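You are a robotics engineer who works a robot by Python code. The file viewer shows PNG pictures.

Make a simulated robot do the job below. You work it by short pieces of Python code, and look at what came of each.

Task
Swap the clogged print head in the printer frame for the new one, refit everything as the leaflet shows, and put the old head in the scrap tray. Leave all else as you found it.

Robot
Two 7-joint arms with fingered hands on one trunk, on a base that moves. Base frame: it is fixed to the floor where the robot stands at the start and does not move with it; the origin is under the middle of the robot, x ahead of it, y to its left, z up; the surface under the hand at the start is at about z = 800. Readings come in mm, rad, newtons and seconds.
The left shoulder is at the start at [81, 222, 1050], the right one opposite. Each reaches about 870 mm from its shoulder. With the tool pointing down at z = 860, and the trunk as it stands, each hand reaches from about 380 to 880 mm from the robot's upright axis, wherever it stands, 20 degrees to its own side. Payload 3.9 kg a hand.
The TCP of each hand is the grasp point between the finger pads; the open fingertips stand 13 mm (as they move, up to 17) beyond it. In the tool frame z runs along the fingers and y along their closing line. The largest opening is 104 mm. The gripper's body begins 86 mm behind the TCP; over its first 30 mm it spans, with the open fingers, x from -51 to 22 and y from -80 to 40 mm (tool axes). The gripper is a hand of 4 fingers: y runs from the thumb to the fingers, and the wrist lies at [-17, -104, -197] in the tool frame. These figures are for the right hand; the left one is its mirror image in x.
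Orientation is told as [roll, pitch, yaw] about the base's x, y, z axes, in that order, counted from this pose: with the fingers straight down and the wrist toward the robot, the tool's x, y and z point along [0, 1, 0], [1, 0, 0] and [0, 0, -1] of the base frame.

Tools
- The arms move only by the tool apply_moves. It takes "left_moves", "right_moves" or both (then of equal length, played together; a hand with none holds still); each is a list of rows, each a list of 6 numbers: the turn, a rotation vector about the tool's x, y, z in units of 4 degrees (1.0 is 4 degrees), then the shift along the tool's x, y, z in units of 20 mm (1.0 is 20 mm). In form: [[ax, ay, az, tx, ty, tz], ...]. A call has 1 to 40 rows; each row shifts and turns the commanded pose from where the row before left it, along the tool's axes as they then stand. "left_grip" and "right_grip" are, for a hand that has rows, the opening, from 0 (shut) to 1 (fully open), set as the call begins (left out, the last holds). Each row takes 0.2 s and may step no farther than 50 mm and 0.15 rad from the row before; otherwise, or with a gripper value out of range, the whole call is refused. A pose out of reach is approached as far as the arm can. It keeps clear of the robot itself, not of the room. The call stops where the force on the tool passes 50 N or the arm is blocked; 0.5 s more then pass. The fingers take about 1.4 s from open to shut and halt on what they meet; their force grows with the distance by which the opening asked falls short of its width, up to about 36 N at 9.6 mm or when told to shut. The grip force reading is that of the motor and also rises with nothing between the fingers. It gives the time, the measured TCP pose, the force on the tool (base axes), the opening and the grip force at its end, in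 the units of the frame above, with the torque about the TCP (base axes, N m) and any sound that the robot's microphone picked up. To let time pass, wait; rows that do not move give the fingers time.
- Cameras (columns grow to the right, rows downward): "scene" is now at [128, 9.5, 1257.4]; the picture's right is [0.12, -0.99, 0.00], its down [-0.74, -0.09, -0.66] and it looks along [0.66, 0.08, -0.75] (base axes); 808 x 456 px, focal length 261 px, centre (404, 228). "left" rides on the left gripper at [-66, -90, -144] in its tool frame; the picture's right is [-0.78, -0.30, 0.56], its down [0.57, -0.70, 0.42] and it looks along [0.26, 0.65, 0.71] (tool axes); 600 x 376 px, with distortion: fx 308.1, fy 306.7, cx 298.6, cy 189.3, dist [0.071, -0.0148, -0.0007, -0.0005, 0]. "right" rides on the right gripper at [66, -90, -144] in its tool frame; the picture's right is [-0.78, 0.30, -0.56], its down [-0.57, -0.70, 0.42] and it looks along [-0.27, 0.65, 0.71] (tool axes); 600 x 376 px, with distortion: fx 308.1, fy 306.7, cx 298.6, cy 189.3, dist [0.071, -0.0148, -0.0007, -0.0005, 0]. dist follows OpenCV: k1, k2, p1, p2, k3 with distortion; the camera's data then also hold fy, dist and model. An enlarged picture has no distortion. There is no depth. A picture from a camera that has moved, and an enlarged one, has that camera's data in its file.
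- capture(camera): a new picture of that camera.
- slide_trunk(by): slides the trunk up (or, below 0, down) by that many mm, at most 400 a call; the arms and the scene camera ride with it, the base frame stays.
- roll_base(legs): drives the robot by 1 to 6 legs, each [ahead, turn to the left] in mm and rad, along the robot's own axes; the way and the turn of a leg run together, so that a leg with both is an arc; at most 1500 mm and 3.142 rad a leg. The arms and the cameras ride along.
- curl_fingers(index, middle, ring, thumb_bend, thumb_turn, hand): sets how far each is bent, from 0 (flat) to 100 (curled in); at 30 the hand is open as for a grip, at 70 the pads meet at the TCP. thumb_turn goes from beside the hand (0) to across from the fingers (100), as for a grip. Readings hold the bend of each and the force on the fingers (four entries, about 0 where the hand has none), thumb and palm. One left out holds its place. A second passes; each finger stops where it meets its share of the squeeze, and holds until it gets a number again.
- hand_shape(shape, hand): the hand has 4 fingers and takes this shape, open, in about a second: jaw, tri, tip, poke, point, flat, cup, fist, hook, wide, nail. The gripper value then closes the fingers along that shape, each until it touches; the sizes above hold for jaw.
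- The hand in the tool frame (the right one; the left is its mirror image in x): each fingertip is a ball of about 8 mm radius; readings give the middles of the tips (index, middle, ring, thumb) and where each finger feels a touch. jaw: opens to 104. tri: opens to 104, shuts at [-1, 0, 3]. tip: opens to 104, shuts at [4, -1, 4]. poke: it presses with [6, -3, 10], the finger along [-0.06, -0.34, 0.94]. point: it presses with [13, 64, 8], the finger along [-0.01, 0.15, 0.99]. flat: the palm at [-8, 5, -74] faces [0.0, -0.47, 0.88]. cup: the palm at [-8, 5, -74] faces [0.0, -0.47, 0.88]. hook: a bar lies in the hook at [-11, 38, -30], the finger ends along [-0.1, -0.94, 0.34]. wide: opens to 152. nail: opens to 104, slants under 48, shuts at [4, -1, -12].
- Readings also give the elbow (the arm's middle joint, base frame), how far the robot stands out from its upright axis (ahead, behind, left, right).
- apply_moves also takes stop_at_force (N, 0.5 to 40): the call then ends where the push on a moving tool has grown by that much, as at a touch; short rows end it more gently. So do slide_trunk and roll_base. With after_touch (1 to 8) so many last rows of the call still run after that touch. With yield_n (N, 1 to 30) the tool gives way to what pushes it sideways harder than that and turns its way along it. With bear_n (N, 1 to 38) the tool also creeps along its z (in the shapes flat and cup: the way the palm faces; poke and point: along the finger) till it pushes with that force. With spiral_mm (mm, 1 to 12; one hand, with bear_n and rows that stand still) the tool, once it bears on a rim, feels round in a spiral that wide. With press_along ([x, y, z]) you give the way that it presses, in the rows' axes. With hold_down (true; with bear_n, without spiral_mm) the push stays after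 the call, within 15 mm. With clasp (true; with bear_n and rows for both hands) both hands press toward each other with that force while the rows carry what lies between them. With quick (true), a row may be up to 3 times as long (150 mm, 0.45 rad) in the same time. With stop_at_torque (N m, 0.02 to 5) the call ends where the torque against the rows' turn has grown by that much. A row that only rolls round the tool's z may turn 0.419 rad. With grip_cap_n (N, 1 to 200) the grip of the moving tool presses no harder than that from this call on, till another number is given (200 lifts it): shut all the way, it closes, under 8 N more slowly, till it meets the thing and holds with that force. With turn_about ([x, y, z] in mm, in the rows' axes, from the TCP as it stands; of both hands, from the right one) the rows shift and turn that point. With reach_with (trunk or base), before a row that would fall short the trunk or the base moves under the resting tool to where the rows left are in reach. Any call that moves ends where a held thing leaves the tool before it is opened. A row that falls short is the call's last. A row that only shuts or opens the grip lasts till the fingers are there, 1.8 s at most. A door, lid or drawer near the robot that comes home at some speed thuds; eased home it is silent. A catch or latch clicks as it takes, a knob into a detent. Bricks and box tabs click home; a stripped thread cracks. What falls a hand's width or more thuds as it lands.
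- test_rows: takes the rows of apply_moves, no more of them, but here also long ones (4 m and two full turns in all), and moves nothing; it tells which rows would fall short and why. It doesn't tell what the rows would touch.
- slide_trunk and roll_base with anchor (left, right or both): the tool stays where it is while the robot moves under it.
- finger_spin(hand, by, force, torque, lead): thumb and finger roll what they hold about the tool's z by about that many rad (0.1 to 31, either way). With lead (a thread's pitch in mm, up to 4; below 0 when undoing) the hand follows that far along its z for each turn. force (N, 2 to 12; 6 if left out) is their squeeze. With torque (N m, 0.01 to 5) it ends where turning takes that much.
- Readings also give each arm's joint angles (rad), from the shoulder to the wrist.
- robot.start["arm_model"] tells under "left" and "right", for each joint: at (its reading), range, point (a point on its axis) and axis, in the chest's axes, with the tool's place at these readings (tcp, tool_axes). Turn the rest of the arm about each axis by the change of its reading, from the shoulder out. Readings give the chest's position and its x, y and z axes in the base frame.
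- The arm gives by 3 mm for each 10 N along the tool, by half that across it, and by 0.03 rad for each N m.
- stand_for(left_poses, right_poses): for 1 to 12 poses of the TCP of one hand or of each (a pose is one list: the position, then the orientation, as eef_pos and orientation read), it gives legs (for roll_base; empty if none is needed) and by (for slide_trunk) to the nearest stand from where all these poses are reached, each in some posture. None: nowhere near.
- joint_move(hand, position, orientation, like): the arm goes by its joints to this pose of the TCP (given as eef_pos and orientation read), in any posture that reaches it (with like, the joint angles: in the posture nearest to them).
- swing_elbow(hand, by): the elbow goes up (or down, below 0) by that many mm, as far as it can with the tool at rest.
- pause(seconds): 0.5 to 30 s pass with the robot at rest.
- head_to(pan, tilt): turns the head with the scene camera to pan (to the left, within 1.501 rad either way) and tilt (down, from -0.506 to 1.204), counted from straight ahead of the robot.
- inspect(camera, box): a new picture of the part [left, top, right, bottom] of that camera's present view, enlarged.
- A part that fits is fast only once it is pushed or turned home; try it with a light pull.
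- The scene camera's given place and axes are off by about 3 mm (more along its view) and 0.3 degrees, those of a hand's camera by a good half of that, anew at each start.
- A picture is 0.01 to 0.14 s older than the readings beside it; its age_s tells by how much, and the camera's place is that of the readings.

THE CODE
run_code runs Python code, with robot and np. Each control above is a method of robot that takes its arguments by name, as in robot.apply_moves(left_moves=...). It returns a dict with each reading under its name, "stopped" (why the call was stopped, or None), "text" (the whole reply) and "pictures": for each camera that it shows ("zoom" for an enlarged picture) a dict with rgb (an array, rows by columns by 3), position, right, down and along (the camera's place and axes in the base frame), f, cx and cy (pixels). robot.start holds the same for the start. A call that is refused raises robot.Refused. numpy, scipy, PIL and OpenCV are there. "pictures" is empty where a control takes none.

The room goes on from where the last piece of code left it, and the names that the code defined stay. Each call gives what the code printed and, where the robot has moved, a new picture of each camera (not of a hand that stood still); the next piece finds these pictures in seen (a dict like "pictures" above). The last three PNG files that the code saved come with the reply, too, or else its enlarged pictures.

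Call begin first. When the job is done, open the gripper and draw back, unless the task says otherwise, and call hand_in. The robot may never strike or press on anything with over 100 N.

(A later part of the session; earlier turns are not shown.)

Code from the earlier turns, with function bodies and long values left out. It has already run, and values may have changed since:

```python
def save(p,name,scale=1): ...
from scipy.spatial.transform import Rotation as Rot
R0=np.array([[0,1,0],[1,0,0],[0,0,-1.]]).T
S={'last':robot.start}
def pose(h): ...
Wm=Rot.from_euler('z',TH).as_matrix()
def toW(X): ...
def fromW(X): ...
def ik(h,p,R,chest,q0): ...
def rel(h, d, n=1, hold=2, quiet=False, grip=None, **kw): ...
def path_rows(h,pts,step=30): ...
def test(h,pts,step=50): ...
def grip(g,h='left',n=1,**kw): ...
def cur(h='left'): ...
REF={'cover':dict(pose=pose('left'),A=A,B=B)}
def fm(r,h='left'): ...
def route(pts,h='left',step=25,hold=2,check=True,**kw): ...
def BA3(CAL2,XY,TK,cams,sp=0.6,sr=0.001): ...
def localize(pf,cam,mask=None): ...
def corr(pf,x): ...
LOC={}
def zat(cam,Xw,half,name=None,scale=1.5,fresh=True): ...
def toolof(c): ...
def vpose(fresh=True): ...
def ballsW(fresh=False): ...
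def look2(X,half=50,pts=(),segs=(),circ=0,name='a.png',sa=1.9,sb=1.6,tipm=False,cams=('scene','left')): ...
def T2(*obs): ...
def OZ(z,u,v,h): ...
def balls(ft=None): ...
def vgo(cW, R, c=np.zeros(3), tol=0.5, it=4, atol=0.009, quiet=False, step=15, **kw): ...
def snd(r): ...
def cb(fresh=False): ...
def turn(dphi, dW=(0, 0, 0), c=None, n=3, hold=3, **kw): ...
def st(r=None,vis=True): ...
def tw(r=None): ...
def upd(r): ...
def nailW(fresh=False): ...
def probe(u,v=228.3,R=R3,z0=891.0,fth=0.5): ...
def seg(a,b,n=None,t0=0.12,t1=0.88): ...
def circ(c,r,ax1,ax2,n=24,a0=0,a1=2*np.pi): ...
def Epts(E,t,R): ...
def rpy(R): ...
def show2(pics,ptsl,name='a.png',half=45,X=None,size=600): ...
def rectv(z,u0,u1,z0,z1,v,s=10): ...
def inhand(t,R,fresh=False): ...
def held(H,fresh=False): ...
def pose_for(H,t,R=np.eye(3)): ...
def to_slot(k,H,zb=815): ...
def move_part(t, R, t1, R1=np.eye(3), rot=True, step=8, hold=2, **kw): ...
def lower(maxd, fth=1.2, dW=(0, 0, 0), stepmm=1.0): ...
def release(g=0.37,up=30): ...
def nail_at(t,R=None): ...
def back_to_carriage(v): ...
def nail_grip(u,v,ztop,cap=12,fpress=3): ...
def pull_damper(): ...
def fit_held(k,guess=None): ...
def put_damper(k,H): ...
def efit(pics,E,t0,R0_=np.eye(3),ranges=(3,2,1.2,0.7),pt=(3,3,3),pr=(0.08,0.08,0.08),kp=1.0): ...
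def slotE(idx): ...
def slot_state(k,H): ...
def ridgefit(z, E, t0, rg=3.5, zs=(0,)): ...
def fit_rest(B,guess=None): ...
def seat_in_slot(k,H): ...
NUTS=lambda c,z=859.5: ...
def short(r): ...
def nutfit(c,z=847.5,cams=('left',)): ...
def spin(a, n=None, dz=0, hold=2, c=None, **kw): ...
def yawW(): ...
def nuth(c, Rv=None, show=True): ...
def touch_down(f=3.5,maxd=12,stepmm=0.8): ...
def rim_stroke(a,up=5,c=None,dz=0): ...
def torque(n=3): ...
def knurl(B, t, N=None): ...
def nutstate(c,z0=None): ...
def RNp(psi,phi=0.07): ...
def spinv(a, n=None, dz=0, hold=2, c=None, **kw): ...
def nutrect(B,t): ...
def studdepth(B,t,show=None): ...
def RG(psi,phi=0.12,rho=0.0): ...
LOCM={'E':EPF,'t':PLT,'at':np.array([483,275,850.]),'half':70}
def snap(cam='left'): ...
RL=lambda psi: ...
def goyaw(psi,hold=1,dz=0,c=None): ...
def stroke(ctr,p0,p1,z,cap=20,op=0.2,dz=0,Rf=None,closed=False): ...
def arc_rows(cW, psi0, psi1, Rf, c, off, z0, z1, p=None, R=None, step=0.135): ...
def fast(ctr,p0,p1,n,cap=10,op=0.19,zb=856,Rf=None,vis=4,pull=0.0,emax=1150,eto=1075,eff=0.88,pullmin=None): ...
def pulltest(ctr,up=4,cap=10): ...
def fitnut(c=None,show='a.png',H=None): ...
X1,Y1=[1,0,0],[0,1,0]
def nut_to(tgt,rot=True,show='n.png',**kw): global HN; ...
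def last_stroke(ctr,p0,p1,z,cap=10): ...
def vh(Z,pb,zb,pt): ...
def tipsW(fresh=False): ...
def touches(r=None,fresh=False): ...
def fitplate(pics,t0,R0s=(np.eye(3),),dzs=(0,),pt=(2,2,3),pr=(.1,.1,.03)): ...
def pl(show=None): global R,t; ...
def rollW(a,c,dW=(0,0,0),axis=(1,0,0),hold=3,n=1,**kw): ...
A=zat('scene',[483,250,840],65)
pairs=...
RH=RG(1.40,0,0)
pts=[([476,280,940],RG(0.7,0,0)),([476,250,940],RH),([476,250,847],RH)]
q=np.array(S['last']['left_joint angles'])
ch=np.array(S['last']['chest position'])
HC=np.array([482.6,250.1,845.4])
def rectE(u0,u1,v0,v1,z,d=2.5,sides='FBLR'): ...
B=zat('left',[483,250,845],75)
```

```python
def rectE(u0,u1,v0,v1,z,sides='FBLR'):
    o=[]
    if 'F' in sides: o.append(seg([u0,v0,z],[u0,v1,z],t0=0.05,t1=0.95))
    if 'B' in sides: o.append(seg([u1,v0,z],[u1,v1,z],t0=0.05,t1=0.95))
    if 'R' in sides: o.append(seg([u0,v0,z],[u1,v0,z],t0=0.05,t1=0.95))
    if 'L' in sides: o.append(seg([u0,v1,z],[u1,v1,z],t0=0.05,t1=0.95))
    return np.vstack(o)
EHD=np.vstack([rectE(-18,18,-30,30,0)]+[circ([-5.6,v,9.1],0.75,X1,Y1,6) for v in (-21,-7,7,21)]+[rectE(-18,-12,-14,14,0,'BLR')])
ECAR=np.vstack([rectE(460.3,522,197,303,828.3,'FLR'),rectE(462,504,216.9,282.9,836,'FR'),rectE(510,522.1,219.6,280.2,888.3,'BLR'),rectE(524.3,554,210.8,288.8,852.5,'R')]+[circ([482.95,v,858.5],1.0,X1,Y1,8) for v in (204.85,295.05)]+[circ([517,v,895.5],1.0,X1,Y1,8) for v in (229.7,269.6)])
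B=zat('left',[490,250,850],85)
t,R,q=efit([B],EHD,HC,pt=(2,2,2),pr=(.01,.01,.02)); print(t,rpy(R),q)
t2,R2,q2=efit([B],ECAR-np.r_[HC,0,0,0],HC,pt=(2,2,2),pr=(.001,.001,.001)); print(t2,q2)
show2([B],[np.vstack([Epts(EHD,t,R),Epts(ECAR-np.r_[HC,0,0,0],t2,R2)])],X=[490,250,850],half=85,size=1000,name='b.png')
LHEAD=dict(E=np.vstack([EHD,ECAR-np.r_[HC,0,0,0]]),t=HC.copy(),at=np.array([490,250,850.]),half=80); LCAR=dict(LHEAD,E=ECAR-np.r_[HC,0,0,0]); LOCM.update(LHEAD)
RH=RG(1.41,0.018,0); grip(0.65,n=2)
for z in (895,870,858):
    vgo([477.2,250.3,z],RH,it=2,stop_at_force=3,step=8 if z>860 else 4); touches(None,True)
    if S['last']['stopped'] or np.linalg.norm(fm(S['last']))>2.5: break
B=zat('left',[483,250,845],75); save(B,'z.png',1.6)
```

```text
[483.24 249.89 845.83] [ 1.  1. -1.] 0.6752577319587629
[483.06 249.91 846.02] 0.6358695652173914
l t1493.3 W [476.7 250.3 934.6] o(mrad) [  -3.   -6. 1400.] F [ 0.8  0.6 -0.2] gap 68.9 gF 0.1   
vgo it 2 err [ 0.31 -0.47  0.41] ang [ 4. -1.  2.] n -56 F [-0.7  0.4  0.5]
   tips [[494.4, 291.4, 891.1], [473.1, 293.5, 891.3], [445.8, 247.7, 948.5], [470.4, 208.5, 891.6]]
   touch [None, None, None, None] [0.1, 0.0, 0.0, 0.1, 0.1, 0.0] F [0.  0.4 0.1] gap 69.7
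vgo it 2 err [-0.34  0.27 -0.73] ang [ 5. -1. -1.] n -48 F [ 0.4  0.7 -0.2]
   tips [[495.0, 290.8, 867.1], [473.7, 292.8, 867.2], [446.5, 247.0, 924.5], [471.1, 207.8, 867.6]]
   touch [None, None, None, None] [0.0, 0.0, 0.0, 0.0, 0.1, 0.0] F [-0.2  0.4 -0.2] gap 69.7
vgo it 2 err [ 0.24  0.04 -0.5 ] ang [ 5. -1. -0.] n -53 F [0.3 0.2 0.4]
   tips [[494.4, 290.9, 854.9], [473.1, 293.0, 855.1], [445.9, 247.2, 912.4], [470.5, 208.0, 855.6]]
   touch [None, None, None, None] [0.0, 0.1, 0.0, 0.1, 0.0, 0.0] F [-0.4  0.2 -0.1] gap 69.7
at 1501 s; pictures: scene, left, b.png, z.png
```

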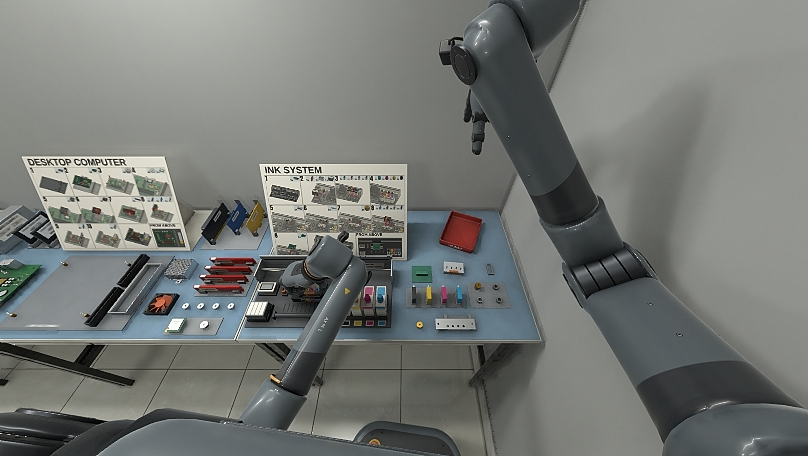

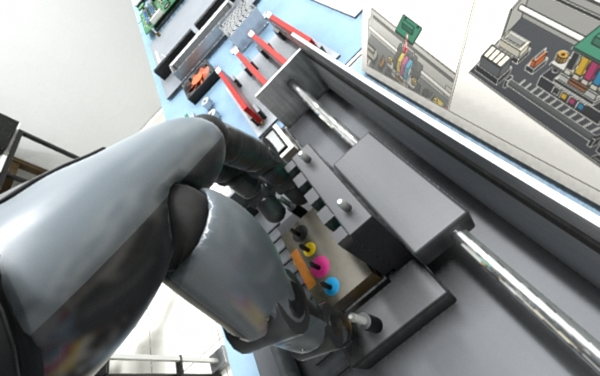

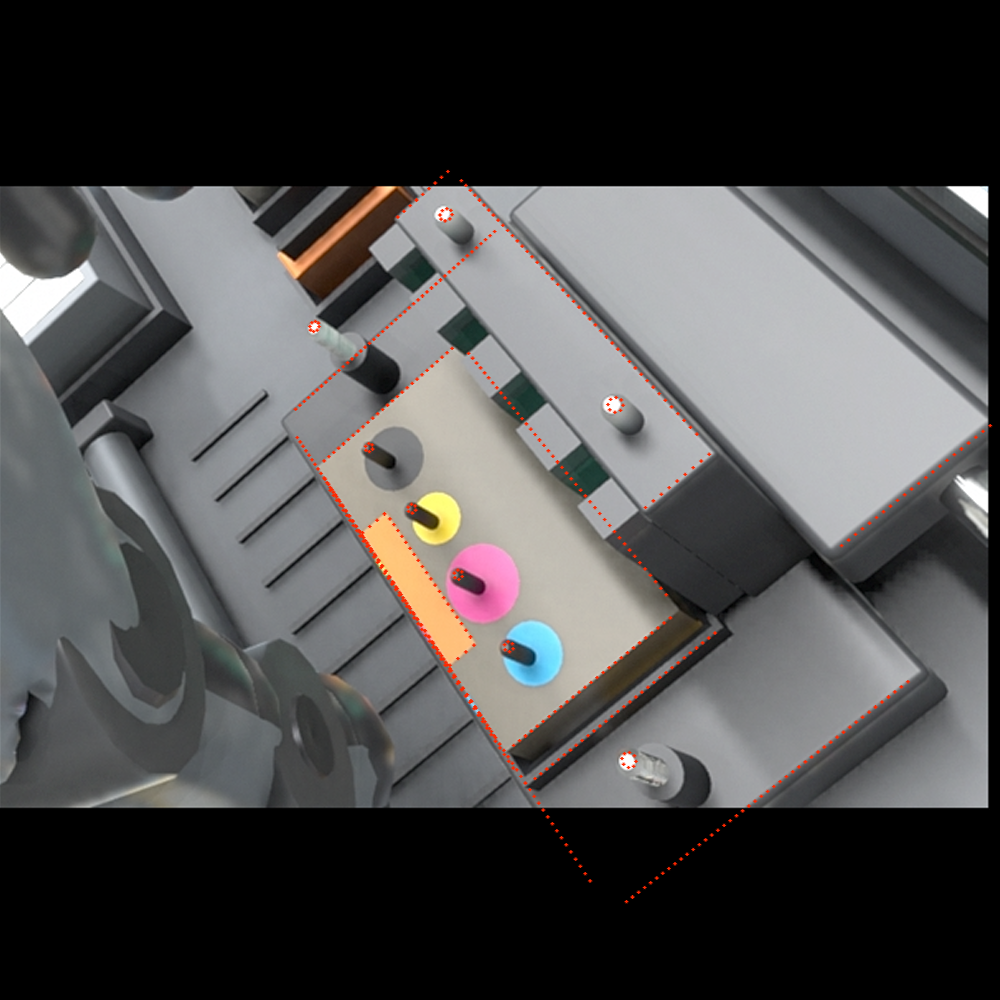

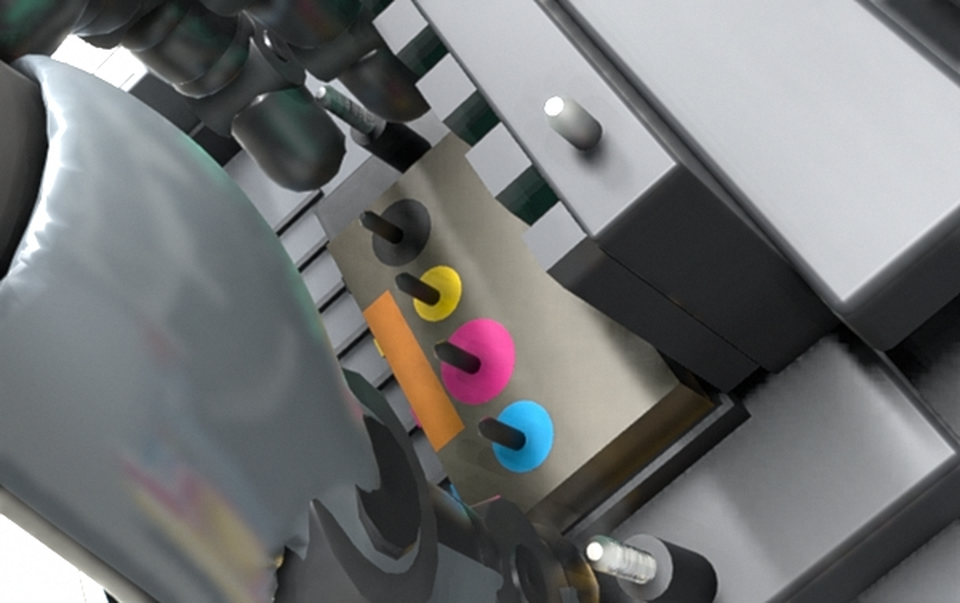

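```python
r=grip(0.615,n=2); touches(r,True)
for z in (851,846.6):
    vgo([476.6,250.2,z],RH,it=2,stop_at_force=3.5,step=2); touches(None,True)
    if S['last']['stopped'] or np.linalg.norm(fm(S['last']))>3: break
else:
    r=grip(0.50,n=4,grip_cap_n=10); touches(r,True)
B=zat('left',[483,250,845],70); save(B,'z.png',1.6)
```

```text
l t1502.0 W [477.9 250.1 858.6] o(mrad) [   0.  -13. 1410.] F [-1.  -0.9 -0.3] gap 65.1 gF 0.1   
   tips [[492.3, 288.0, 855.3], [472.2, 291.9, 855.2], [446.0, 247.2, 912.4], [470.8, 210.8, 854.8]]
   touch [None, None, None, None] [0.0, 0.0, 0.1, 0.1, 0.1, 0.0] F [-0.2  0.   0.3] gap 65.1
vgo it 1 err [-0.06 -0.2  -0.27] ang [6. 1. 1.] n -53 F [-1.1 -0.6  0.4]
   tips [[491.9, 288.2, 848.0], [471.8, 292.1, 847.9], [445.5, 247.4, 905.1], [469.6, 210.3, 847.9]]
   touch [None, [479.2, 294.1, 846.0], None, None] [0.1, 1.1, 0.0, 0.1, 0.0, 0.1] F [-0.5 -0.3  0.3] gap 65.4
vgo it 2 err [ 0.55 -0.2   0.32] ang [ 3. -0.  0.] n -56 F [-0.5  0.7  0.1]
   tips [[491.3, 288.2, 843.2], [471.2, 292.1, 843.1], [444.9, 247.2, 900.2], [469.0, 210.2, 842.9]]
   touch [None, [478.5, 296.3, 845.5], None, None] [0.1, 0.4, 0.0, 0.1, 0.0, 0.1] F [-0.9  0.1  0.1] gap 65.9
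l t1507.0 W [476.5 250.  846.9] o(mrad) [  -1.  -14. 1411.] F [0.2 1.3 1.7] gap 55.5 gF 10.0   
   tips [[492.0, 286.2, 842.0], [470.6, 286.0, 841.7], [445.5, 249.7, 908.0], [470.5, 214.1, 842.0]]
   touch [[491.7, 278.9, 841.8], [471.3, 280.8, 841.2], None, [470.2, 220.4, 842.7]] [5.7, 4.7, 0.0, 0.1, 9.2, 0.0] F [-0.3  0.5  0.6] gap 55.5
at 1507 s; pictures: scene, left, z.png
```

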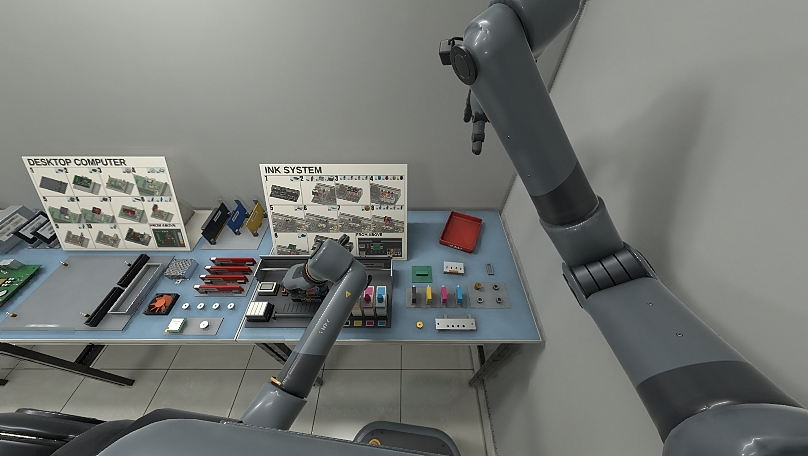

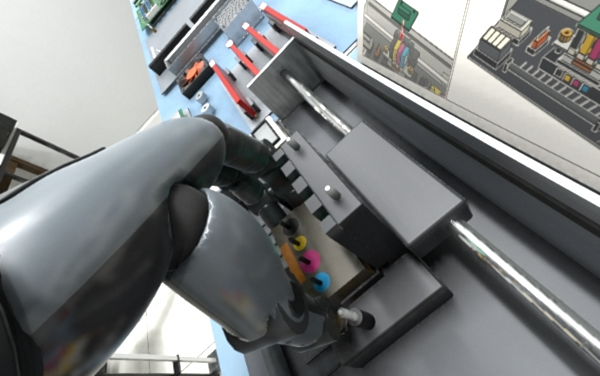

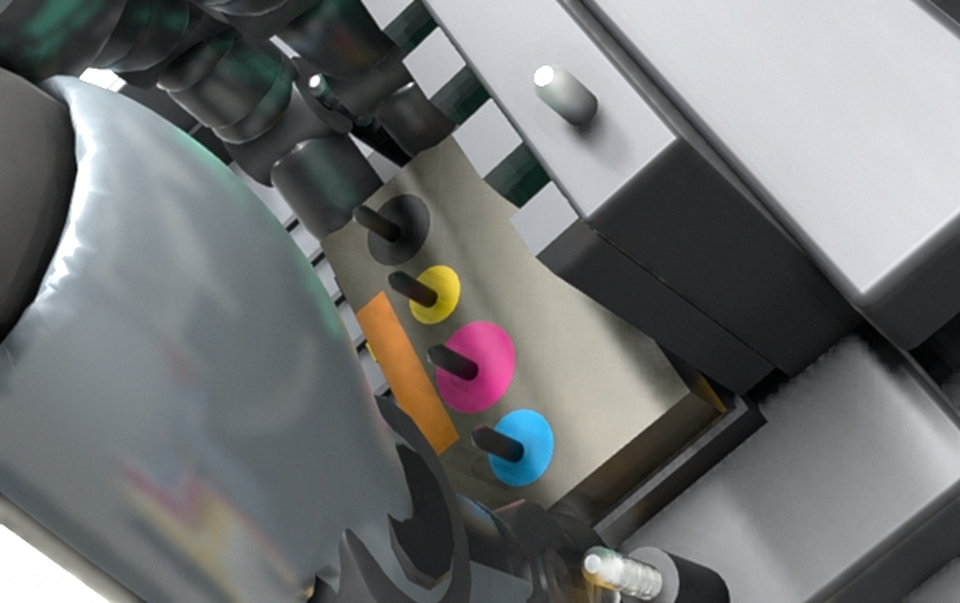

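```python
LOCM.update(LCAR); HH=inhand(HC,np.eye(3)); REF['HH_old']=HH; REF['head_grip']=(vpose(False),cur(),pose('left')[1],tipsW())
EHV=np.vstack([rectE(-18,18,-30,30,0,'FR'),seg([-10,30,0],[14,30,0]),rectE(-18,-12,-14,14,0,'BLR')]+[circ([-5.6,v,9.1],0.75,X1,Y1,6) for v in (-21,-7,7,21)])
def hd(show=None,E=None,pics=None):
    global HH
    E=EHV if E is None else E
    t0,R0h=held(HH,True); B=zat('left',t0,60,fresh=False)
    t,R,q=efit([B]+(pics or []),E,t0,R0h,pt=(1.5,1.5,1.5),pr=(.03,.03,.05),ranges=(2.5,1.5,1.0,0.6)); print('  head',t.round(1),rpy(R),'q %.2f'%q,'loc',LOC['left']['n'],'in-hand shift',(t-t0).round(1))
    if q>0.4: HH=inhand(t,R)
    if show: show2([B],[Epts(E,t,R)],X=t,half=50,size=800,name=show)
    return t,R
for i in range(6):
    r=rel('left',[0,0,2.0],hold=3,quiet=True); print(fm(r).round(1),r['left_finger forces'],r['left_finger_gap'],r['stopped'],snd(r)); t,R=hd()
    if fm(r)[2]<-5 or r['stopped']: break
touches(); t,R=hd('a.png')
```

```text
[-0.5  1.9 -1.4] [6.1, 4.9, 0.1, 0.0, 8.7, 0.0] 55.2 None []
  head [486.4 249.2 847.2] [12. 11. -9.] q 0.68 loc -43 in-hand shift [ 0.1 -0.7 -0.1]
[-0.8  1.  -1.2] [5.5, 4.9, 0.0, 0.0, 9.2, 0.1] 55.1 None []
  head [483.  249.  850.1] [  9.  14. -11.] q 0.72 loc -44 in-hand shift [-0.  -0.1  0. ]
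[-0.9  0.4 -0.8] [5.3, 4.8, 0.0, 0.1, 9.5, 0.1] 54.9 None []
  head [484.9 248.2 852.6] [  7.  13. -14.] q 0.72 loc -36 in-hand shift [-0. -0. -0.]
[-0.6 -0.1  0.1] [5.3, 4.4, 0.0, 0.1, 9.6, 0.0] 54.9 None []
  head [483.1 248.4 854.3] [  6.  12. -15.] q 0.71 loc -41 in-hand shift [-0. -0. -0.]
[ 0.1  0.1 -0.4] [5.3, 4.2, 0.0, 0.0, 9.5, 0.0] 54.9 None []
  head [483.4 248.4 855.9] [  6.  11. -16.] q 0.72 loc -46 in-hand shift [ 0. -0.  0.]
[ 0.2  0.1 -0.4] [5.3, 4.2, 0.1, 0.1, 9.5, 0.0] 54.9 None []
  head [483.4 248.  856.7] [  6.  10. -17.] q 0.74 loc -50 in-hand shift [-0. -0.  0.]
   tips [[492.9, 284.8, 853.3], [471.5, 284.7, 853.0], [446.2, 249.1, 921.2], [471.3, 212.8, 853.4]]
   touch [[493.2, 277.5, 854.6], [472.2, 278.6, 853.6], None, [471.1, 218.2, 853.4]] [5.3, 4.2, 0.1, 0.1, 9.5, 0.0] F [ 0.2  0.1 -0.4] gap 54.9
  head [483.4 247.9 856.7] [  5.  10. -16.] q 0.74 loc -50 in-hand shift [ 0. -0.  0.]
at 1512 s; pictures: scene, left, a.png
```

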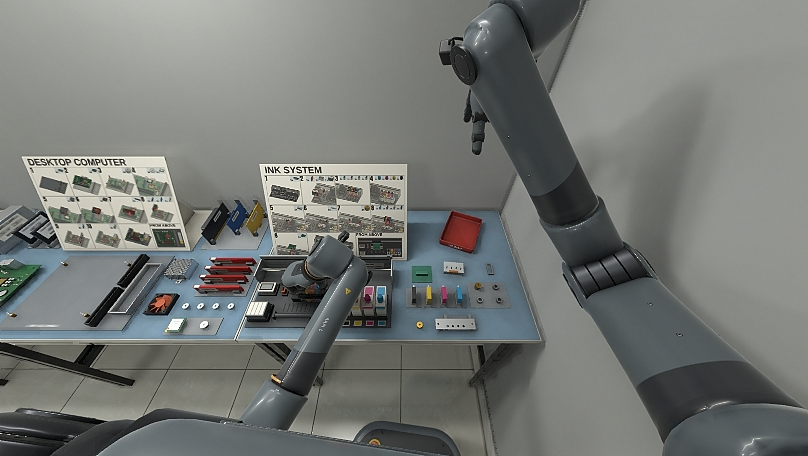

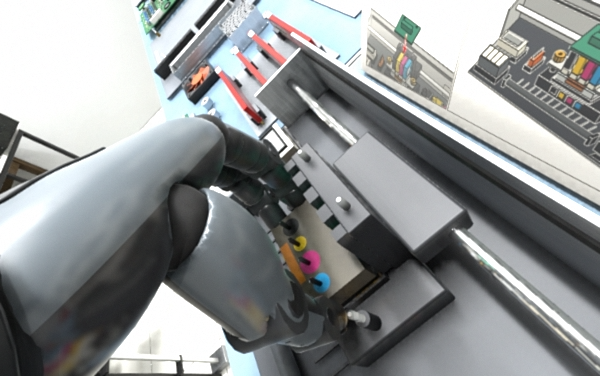

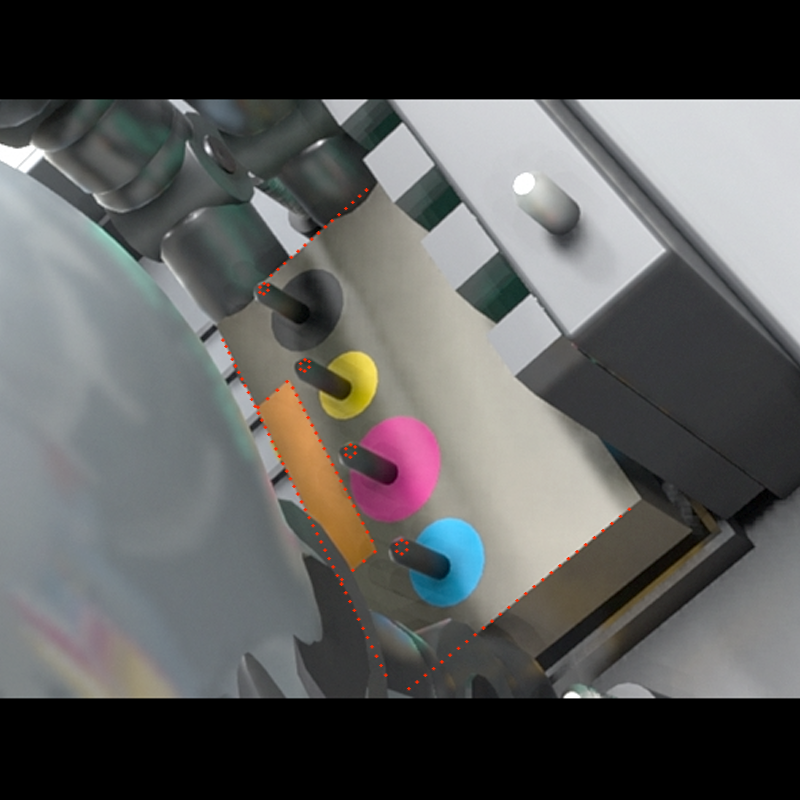

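```python
r=rel('left',[-3,0,22],n=6,hold=1,stop_at_force=4); print(r['left_finger forces'])
r=rel('left',[-6,0,65],n=6,hold=2); t,R=hd()
LOCM['E']=None
A=zat('scene',[715,-205,810],110); A['scale']=1.5; save(A,'s.png',1.5)
for tg in ([712,-203,830],[700,-198,830]):
    for phi in (0,0.15):
        R_=RG(-0.55,phi,0); r=robot.test_rows(left_moves=path_rows('left',[([470,200,955],RG(0.7,0,0)),([520,0,955],RG(0,0,0)),([600,-120,900],R_),([tg[0],tg[1],870],R_),(tg,R_)],50)); print(tg,phi,r['text'].split('\n')[0][:300])
```

```text
l t1513.9 W [474.6 249.5 882.4] o(mrad) [  -0.  -11. 1409.] F [-0.6  0.2 -1. ] gap 54.9 gF 9.7   
[5.4, 4.2, 0.0, 0.0, 9.5, 0.0]
l t1515.8 W [468.6 249.2 944.6] o(mrad) [  -0.  -11. 1409.] F [ 0.2 -0.7 -0.4] gap 54.9 gF 10.3   
  head [475.4 248.7 945. ] [  4.  12. -15.] q 0.72 loc 48 in-hand shift [-0.   0.  -0.1]
[712, -203, 830] 0 left hand would fall short: row 20, 21 (row 20: the arm is stretched; short by 22.0 mm and 0.0 rad; the last pose is in reach with the trunk moved by -100.0 mm; with reach_with the robot looks for a place from which the rows are in reach)
[712, -203, 830] 0.15 left hand would fall short: row 20, 21 (row 20: the arm is stretched; short by 3.0 mm and 0.0 rad; the last pose is in reach with the trunk moved by -50.0 mm; with reach_with the robot looks for a place from which the rows are in reach)
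[700, -198, 830] 0 left hand would fall short: row 20, 21 (row 20: the arm is stretched; short by 10.0 mm and 0.0 rad; the last pose is in reach with the trunk moved by -100.0 mm; with reach_with the robot looks for a place from which the rows are in reach)
[700, -198, 830] 0.15 left hand would fall short: row 21 (row 21: the arm is stretched; short by 16.0 mm and 0.0 rad; the last pose is in reach with the trunk moved by -150.0 mm; with reach_with the robot looks for a place from which the rows are in reach)
at 1516 s; pictures: scene, left, s.png
```

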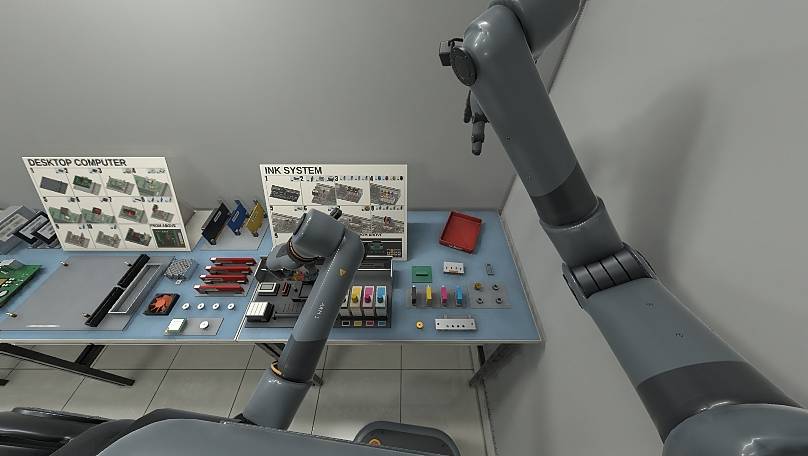

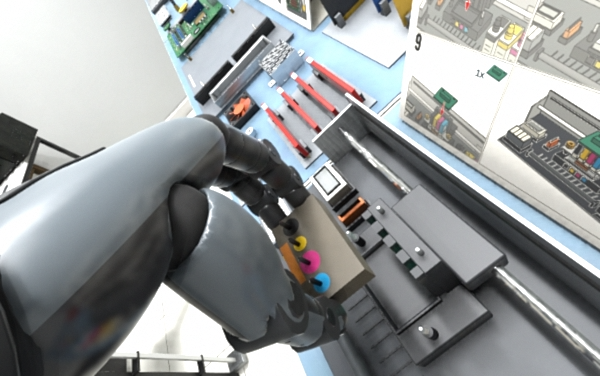

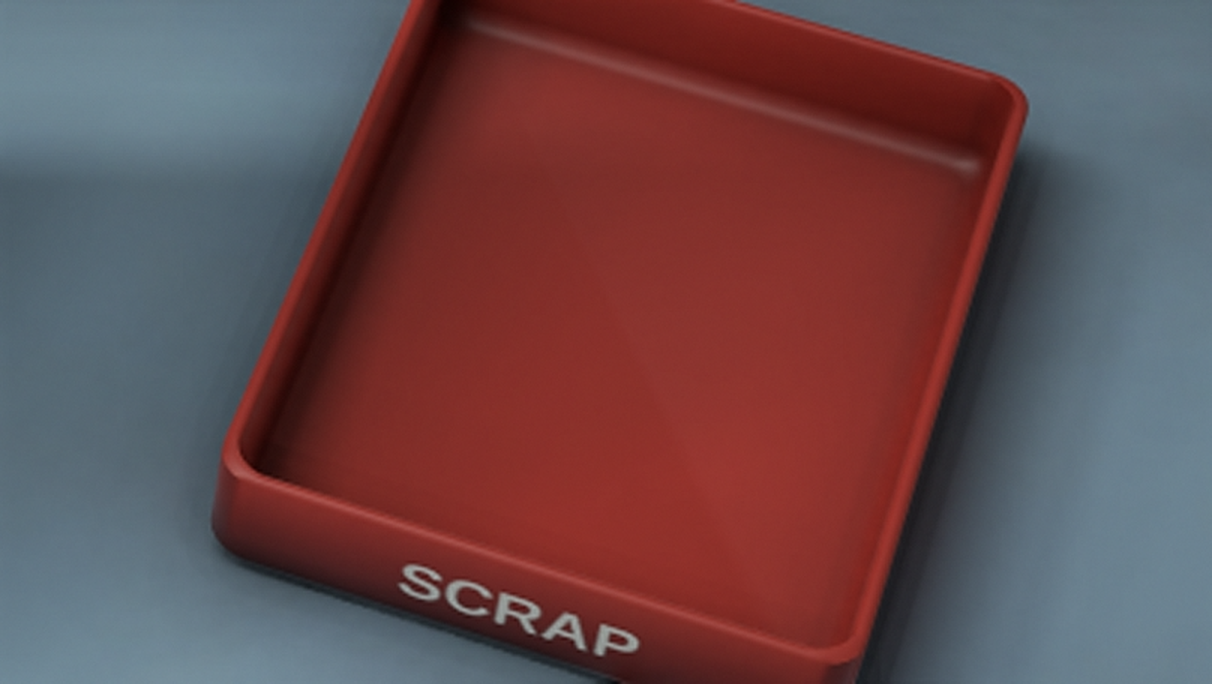

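```python
r=route([([470,200,955],RG(0.7,0,0)),([500,60,955],RG(0,0,0))],step=18); print(r['left_finger forces'],r['right_elbow'],r['chest position'])
for i in range(3):
    r=upd(robot.slide_trunk(by=-40,anchor='both')); print(r['stopped'],r['chest position'],r['right_elbow'],r['right_eef_pos'],r['left_elbow'],cur().round(1),r['left_finger forces'])
    if r['right_elbow'][1]<-262 or r['stopped']: break
```

```text
l t1519.2 W [500.1  61.6 954.1] o(mrad) [2. 7. 2.] F [ 0.7  0.  -0.5] gap 54.9 gF 10.2   
  elbow [113.7, 287.1, 1009.7] [0.061, 0.278, -0.59, 2.133, -0.178, -1.559, 0.757]
[5.1, 4.5, 0.0, 0.0, 9.7, 0.1] [346.4, -254.8, 1177.2] [0.2, -0.4, 1290.9]
None [-0.3, -0.3, 1252.3] [360.9, -273.6, 1181.6] [613.3, -75.4, 1246.2] [131.5, 282.9, 973.1] [499.9  61.6 954.2] [5.3, 3.7, 0.0, 0.0, 9.1, 0.1]
at 1521 s; pictures: scene, left
```

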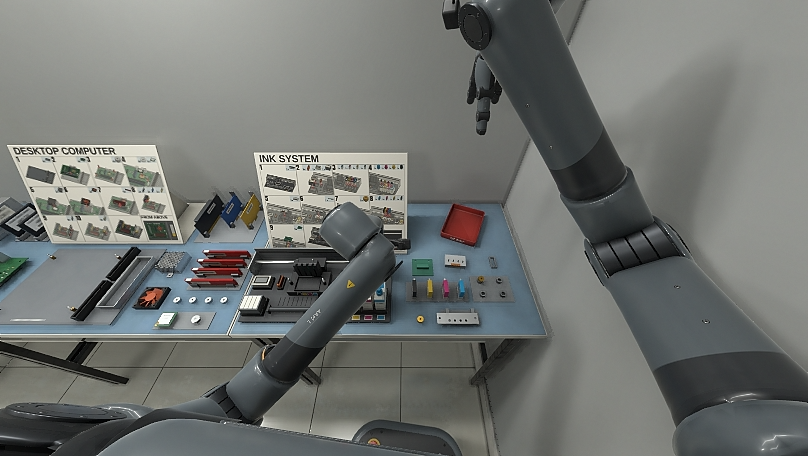

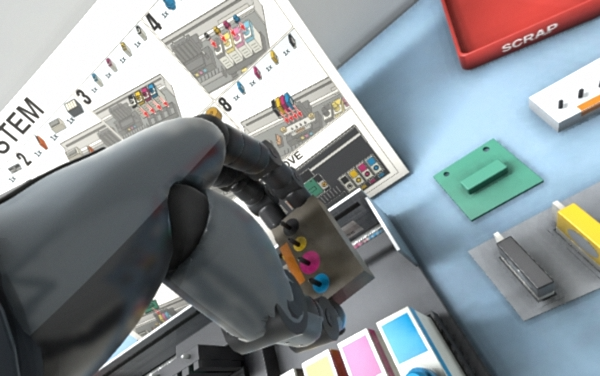

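```python
print(S['last']['right_force'],S['last']['right_joint angles'])
for i in range(4):
    r=rel('right',[0,0,-11],hold=1,quiet=True); print(r['stopped'],r['right_elbow'],toW(r['right_elbow']).round(),r['right_joint angles'],r['chest position'])
    if r['right_elbow'][1]<-277: break
for tg in ([712,-203,825],[703,-197,825]):
    for phi in (0,0.08):
        R_=RG(-0.55,phi,0); r=robot.test_rows(left_moves=path_rows('left',[([540,-40,945],RG(-0.3,0,0)),([610,-125,880],R_),([tg[0],tg[1],865],R_),(tg,R_)],30)); print(tg,phi,r['text'].split('\n')[0][:300])
```

```text
[-0.3, -1.0, 1.0] [1.143, 0.426, -0.421, 1.772, 0.578, -2.011, 0.82]
None [359.8, -277.8, 1174.5] [ 324. -319. 1174.] [1.131, 0.447, -0.44, 1.785, 0.595, -1.993, 0.838] [0.0, 0.1, 1248.6]
[712, -203, 825] 0 left hand would fall short: row 14, 15, 16 (row 14: the arm is stretched; short by 8.0 mm and 0.0 rad; the last pose is in reach with the trunk moved by -100.0 mm; with reach_with the robot looks for a place from which the rows are in reach)
[712, -203, 825] 0.08 left hand would fall short: row 15, 16 (row 15: the arm is stretched; short by 6.0 mm and 0.0 rad; the last pose is in reach with the trunk moved by -50.0 mm; with reach_with the robot looks for a place from which the rows are in reach)
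[703, -197, 825] 0 left hand would fall short: row 15 (row 15: the arm is stretched; short by 21.0 mm and 0.0 rad; the last pose is in reach with the trunk moved by -50.0 mm; with reach_with the robot looks for a place from which the rows are in reach)
[703, -197, 825] 0.08 every row is in reach
at 1521 s; pictures: scene, right
```

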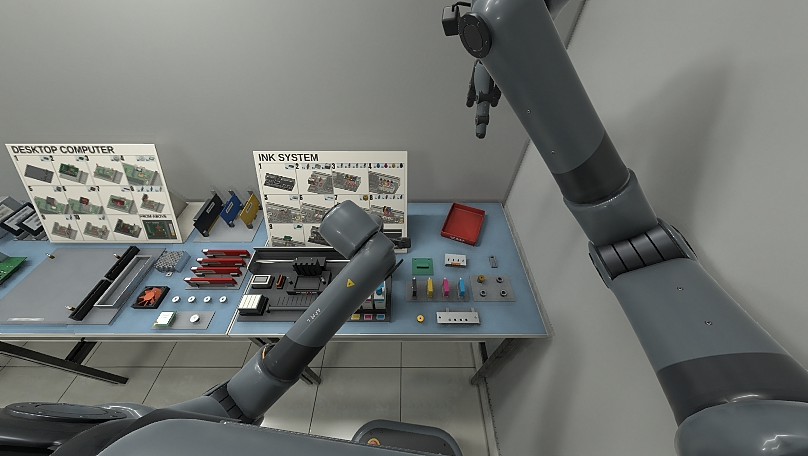

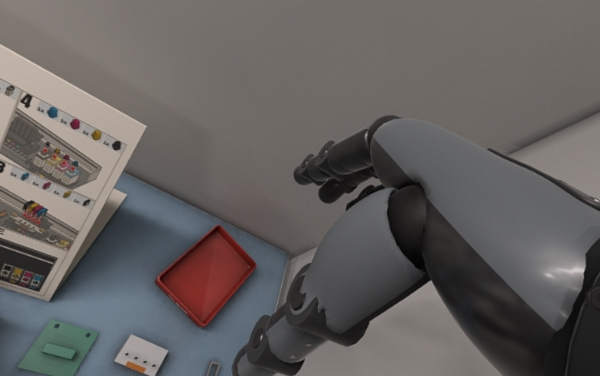

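```python
for i in range(4):
    r=upd(robot.apply_moves(right_moves=[[-0.1/np.radians(4),0,0,0.5,0,0]],turn_about=[-17,-104,-197])); print(r['stopped'],toW(r['right_elbow']).round(),r['right_joint angles'],r['right_eef_pos'],r['right_force'])
    if toW(r['right_elbow'])[1]<-321: break
r=upd(robot.swing_elbow(hand='right',by=-25)); print(r['stopped'],toW(r['right_elbow']).round(),r['right_joint angles'],r['right_eef_pos'],r['chest position'],snd(r))
```

```text
None [ 326. -322. 1182.] [1.155, 0.463, -0.49, 1.763, 0.543, -1.895, 0.848] [631.9, -63.2, 1246.4] [-0.7, 0.6, -0.1]
None [ 328. -285. 1162.] [1.119, 0.323, -0.391, 1.731, 0.382, -1.941, 0.733] [632.0, -63.4, 1246.6] [-0.3, 0.3, 1249.5] []
at 1523 s; pictures: scene, right
```

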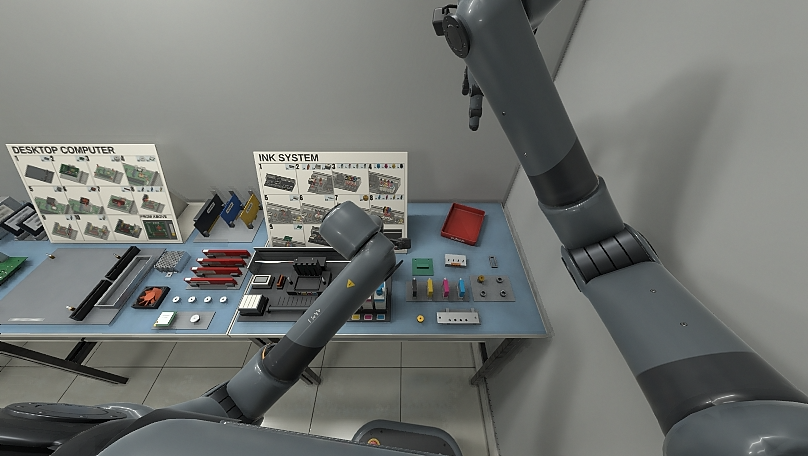

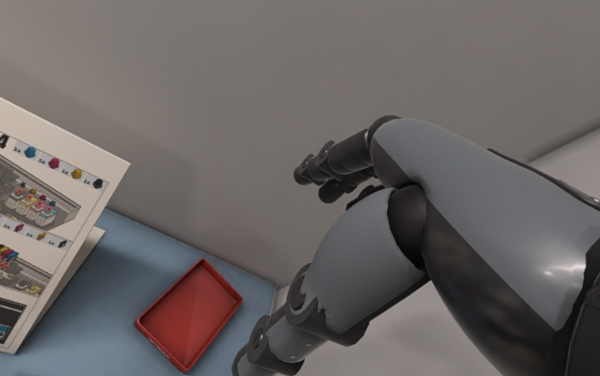

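```python
r=upd(robot.apply_moves(right_moves=[[-0.1/np.radians(4),0,0,0,0,0]]*3,turn_about=[-17,-104,-197])); print(toW(r['right_elbow']).round())
r=upd(robot.swing_elbow(hand='right',by=-14)); print(r['stopped'],toW(r['right_elbow']).round(),r['right_joint angles'],r['right_eef_pos'],r['chest position'],snd(r))
r=upd(robot.slide_trunk(by=-45,anchor='left')); print(r['stopped'],toW(r['right_elbow']).round(),r['right_eef_pos'],r['chest position'],r['left_elbow'],r['left_finger forces'])
R_=RG(-0.55,0.03,0); tg=np.array([709,-200,825.])
pts=[([540,-40,945],RG(-0.3,0,0)),([610,-125,885],R_),([tg[0],tg[1],868],R_),(tg,R_)]
s=test('left',pts,30); print(s)
if 'every' in s:
    r=route(pts[:3],step=15); print(r['left_finger forces'],toW(r['right_elbow']).round()); t,R=hd(); A,B=look2([712,-203,830],half=100)
```

```text
[ 332. -301. 1169.]
None [ 331. -275. 1157.] [1.11, 0.283, -0.372, 1.691, 0.138, -1.682, 0.649] [680.6, -63.5, 1290.3] [1.5, 1.1, 1250.3] []
None [ 331. -278. 1115.] [680.2, -62.7, 1246.4] [-0.2, -1.0, 1205.7] [160.6, 275.1, 932.1] [5.6, 3.5, 0.0, 0.0, 9.1, 0.0]
every row is in reach
l t1532.2 W [ 708.  -198.8  866.6] o(mrad) [   8.  -30. -553.] F [ 0.4 -0.1 -0.5] gap 54.9 gF 9.7   
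  elbow [340.2, 135.4, 1092.5] [1.155, -0.03, -0.918, 0.667, 0.597, -0.848, 0.51]
[4.6, 4.3, 0.0, 0.1, 8.9, 0.0] [ 331. -278. 1115.]
  head [ 704.6 -205.5  865.5] [   19.    15. -1985.] q 0.71 loc 0 in-hand shift [-0.1 -0.2 -0.2]
  loc n 188 0 vTCP [ 708.5 -199.9  866.5] balls [array([ 733.7, -225.6,  859.4]), array([ 677.6, -182.2,  857.5])]
at 1532 s; pictures: scene, right, left, a.png
```

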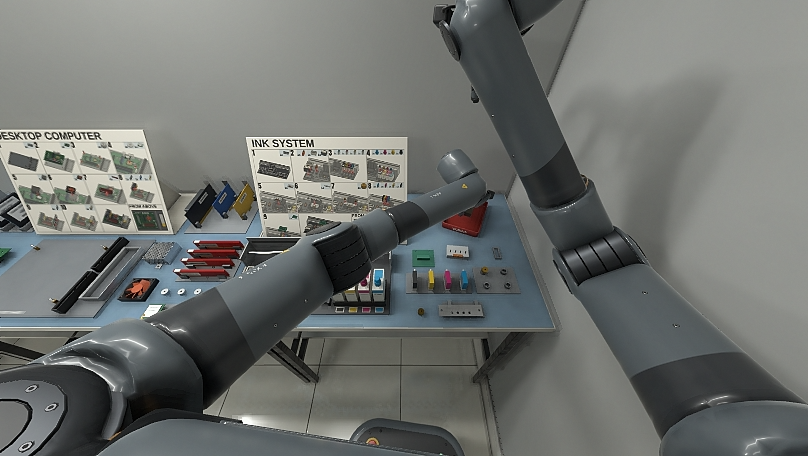

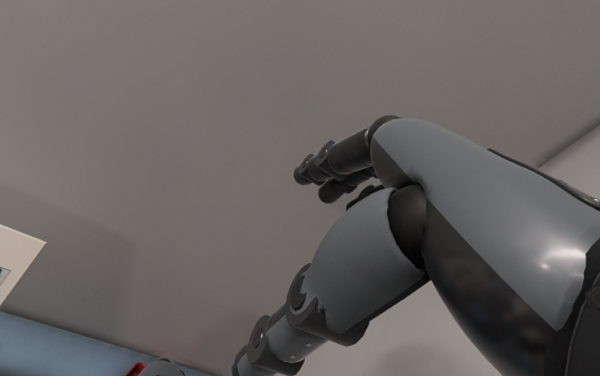

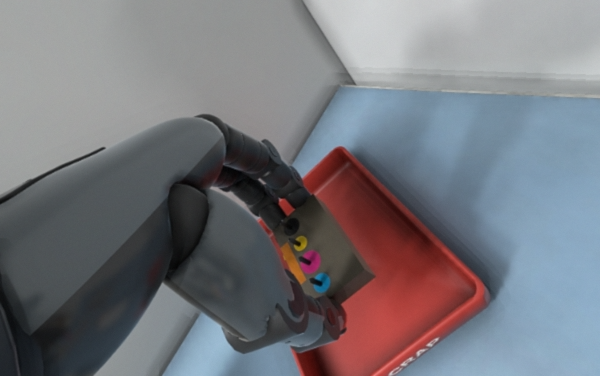

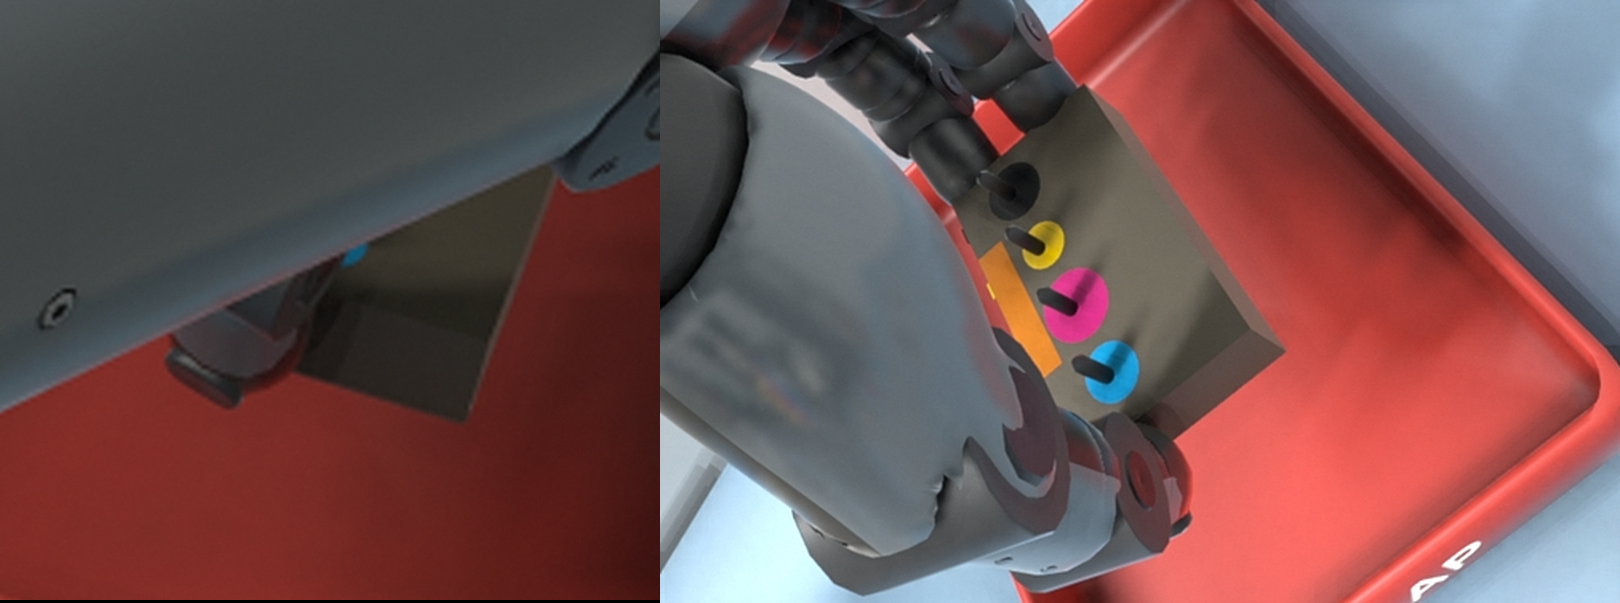

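```python
r=rel('left',[4,-1,-38],n=8,hold=2,stop_at_force=3)
if not r['stopped']: r=lower(16,fth=1.0,stepmm=1.5)
touches(r,True); t,R=hd('a.png'); print(r['left_joint angles'],toW(r['right_elbow']).round())
```

```text
l t1534.7 W [ 711.1 -199.9  827.5] o(mrad) [   6.  -31. -552.] F [-1.1  0.3 -0.5] gap 55.1 gF 10.0   
  lowered 9.0 F [ 0.4 -0.   1.5] []
   tips [[734.3, -226.0, 818.4], [744.1, -207.0, 817.2], [720.1, -169.9, 885.1], [677.8, -179.8, 816.8]]
   touch [[729.8, -224.0, 818.6], [739.5, -204.3, 817.7], None, [683.7, -180.8, 816.5]] [5.3, 4.3, 0.0, 0.0, 8.8, 0.0] F [ 0.4 -0.   1.5] gap 55.0
  head [ 705.7 -204.5  820.3] [    4.     8. -1993.] q 0.71 loc 0 in-hand shift [ 0.2 -0.2 -0.1]
[1.393, -0.108, -1.861, 0.391, 1.557, -0.513, 0.572] [ 330. -275. 1111.]
at 1543 s; pictures: scene, left, a.png
```

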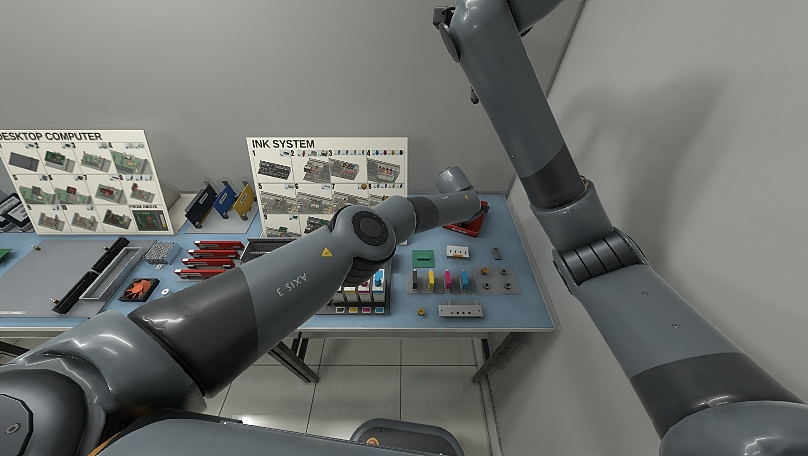

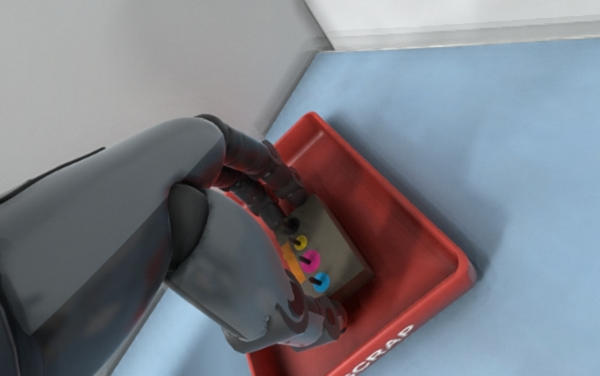

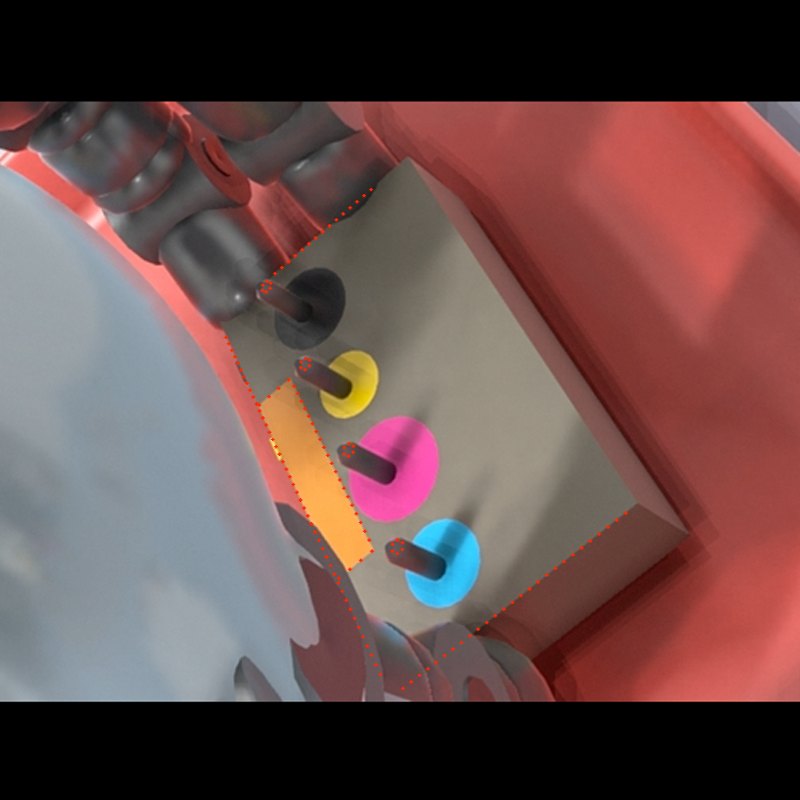

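```python
r=grip(0.66,n=3); print(r['left_finger forces'],snd(r))
rel('left',[-3,2,45],n=6,hold=1)
route([([640,-150,890],RG(-0.3,0,0)),([560,-120,890],RG(0,0,0))],step=20)
A=zat('scene',[571,-163,812],70); B=zat('left',[571,-163,812],60); print(LOC['left']['n'],LOC['scene']['n'])
Rz=lambda a: Rot.from_euler('z',a).as_matrix()
res=[efit([B],EHD,[571+du,-163.5+dv,816],Rz(-0.1),pt=(3,3,2),pr=(.002,.002,.05)) for du in (-3,0,3) for dv in (-3,0,3)]
t,R,q=max(res,key=lambda o:o[2]); print(t.round(1),rpy(R),q); NEWH=(t,R)
show2([B],[Epts(EHD,t,R)],X=t,half=55,size=800)
pw,Rw=pose_for(REF['HH_old'],t,R); print(pw,rpy(Wm.T@Rw@R0.T))
r=robot.test_rows(left_moves=path_rows('left',[([560,-140,885],RG(0.7,0,0)),(pw+[0,0,60],Rw),(pw,Rw)],30)); print(r['text'].split('\n')[0]); print(S['last']['chest position'])
```

```text
l t1544.8 W [ 709.1 -199.5  819.6] o(mrad) [   2.  -24. -550.] F [-0.1  0.1 -0.4] gap 69.5 gF 0.0   
[0.0, 0.0, 0.1, 0.0, 0.0, 0.0] []
l t1546.4 W [ 707.6 -198.5  865.2] o(mrad) [   3.  -24. -553.] F [-0.4 -0.3  0.8] gap 69.5 gF 0.0   
l t1549.0 W [ 559.5 -119.2  887.5] o(mrad) [-3. -1.  0.] F [-0.3  0.4  0.6] gap 69.5 gF 0.1   
  elbow [378.3, 238.1, 1270.4] [1.728, 0.506, -1.995, 1.789, 0.901, -1.059, 2.1]
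0 71
[ 570.3 -163.   814.4] [  -0.    0. -100.] 0.9587628865979382
[ 563.96 -161.79  815.01] [  -0.  -16. 1310.]
left hand would fall short: row 13, 14 (row 13: the arm would meet the robot's body; short by 22.0 mm and 0.0 rad; the last pose is in reach with the trunk moved by -50.0 mm; with reach_with the robot looks for a place from which the rows are in reach)
[1.6, -0.4, 1209.8]
at 1549 s; pictures: scene, left, a.png
```

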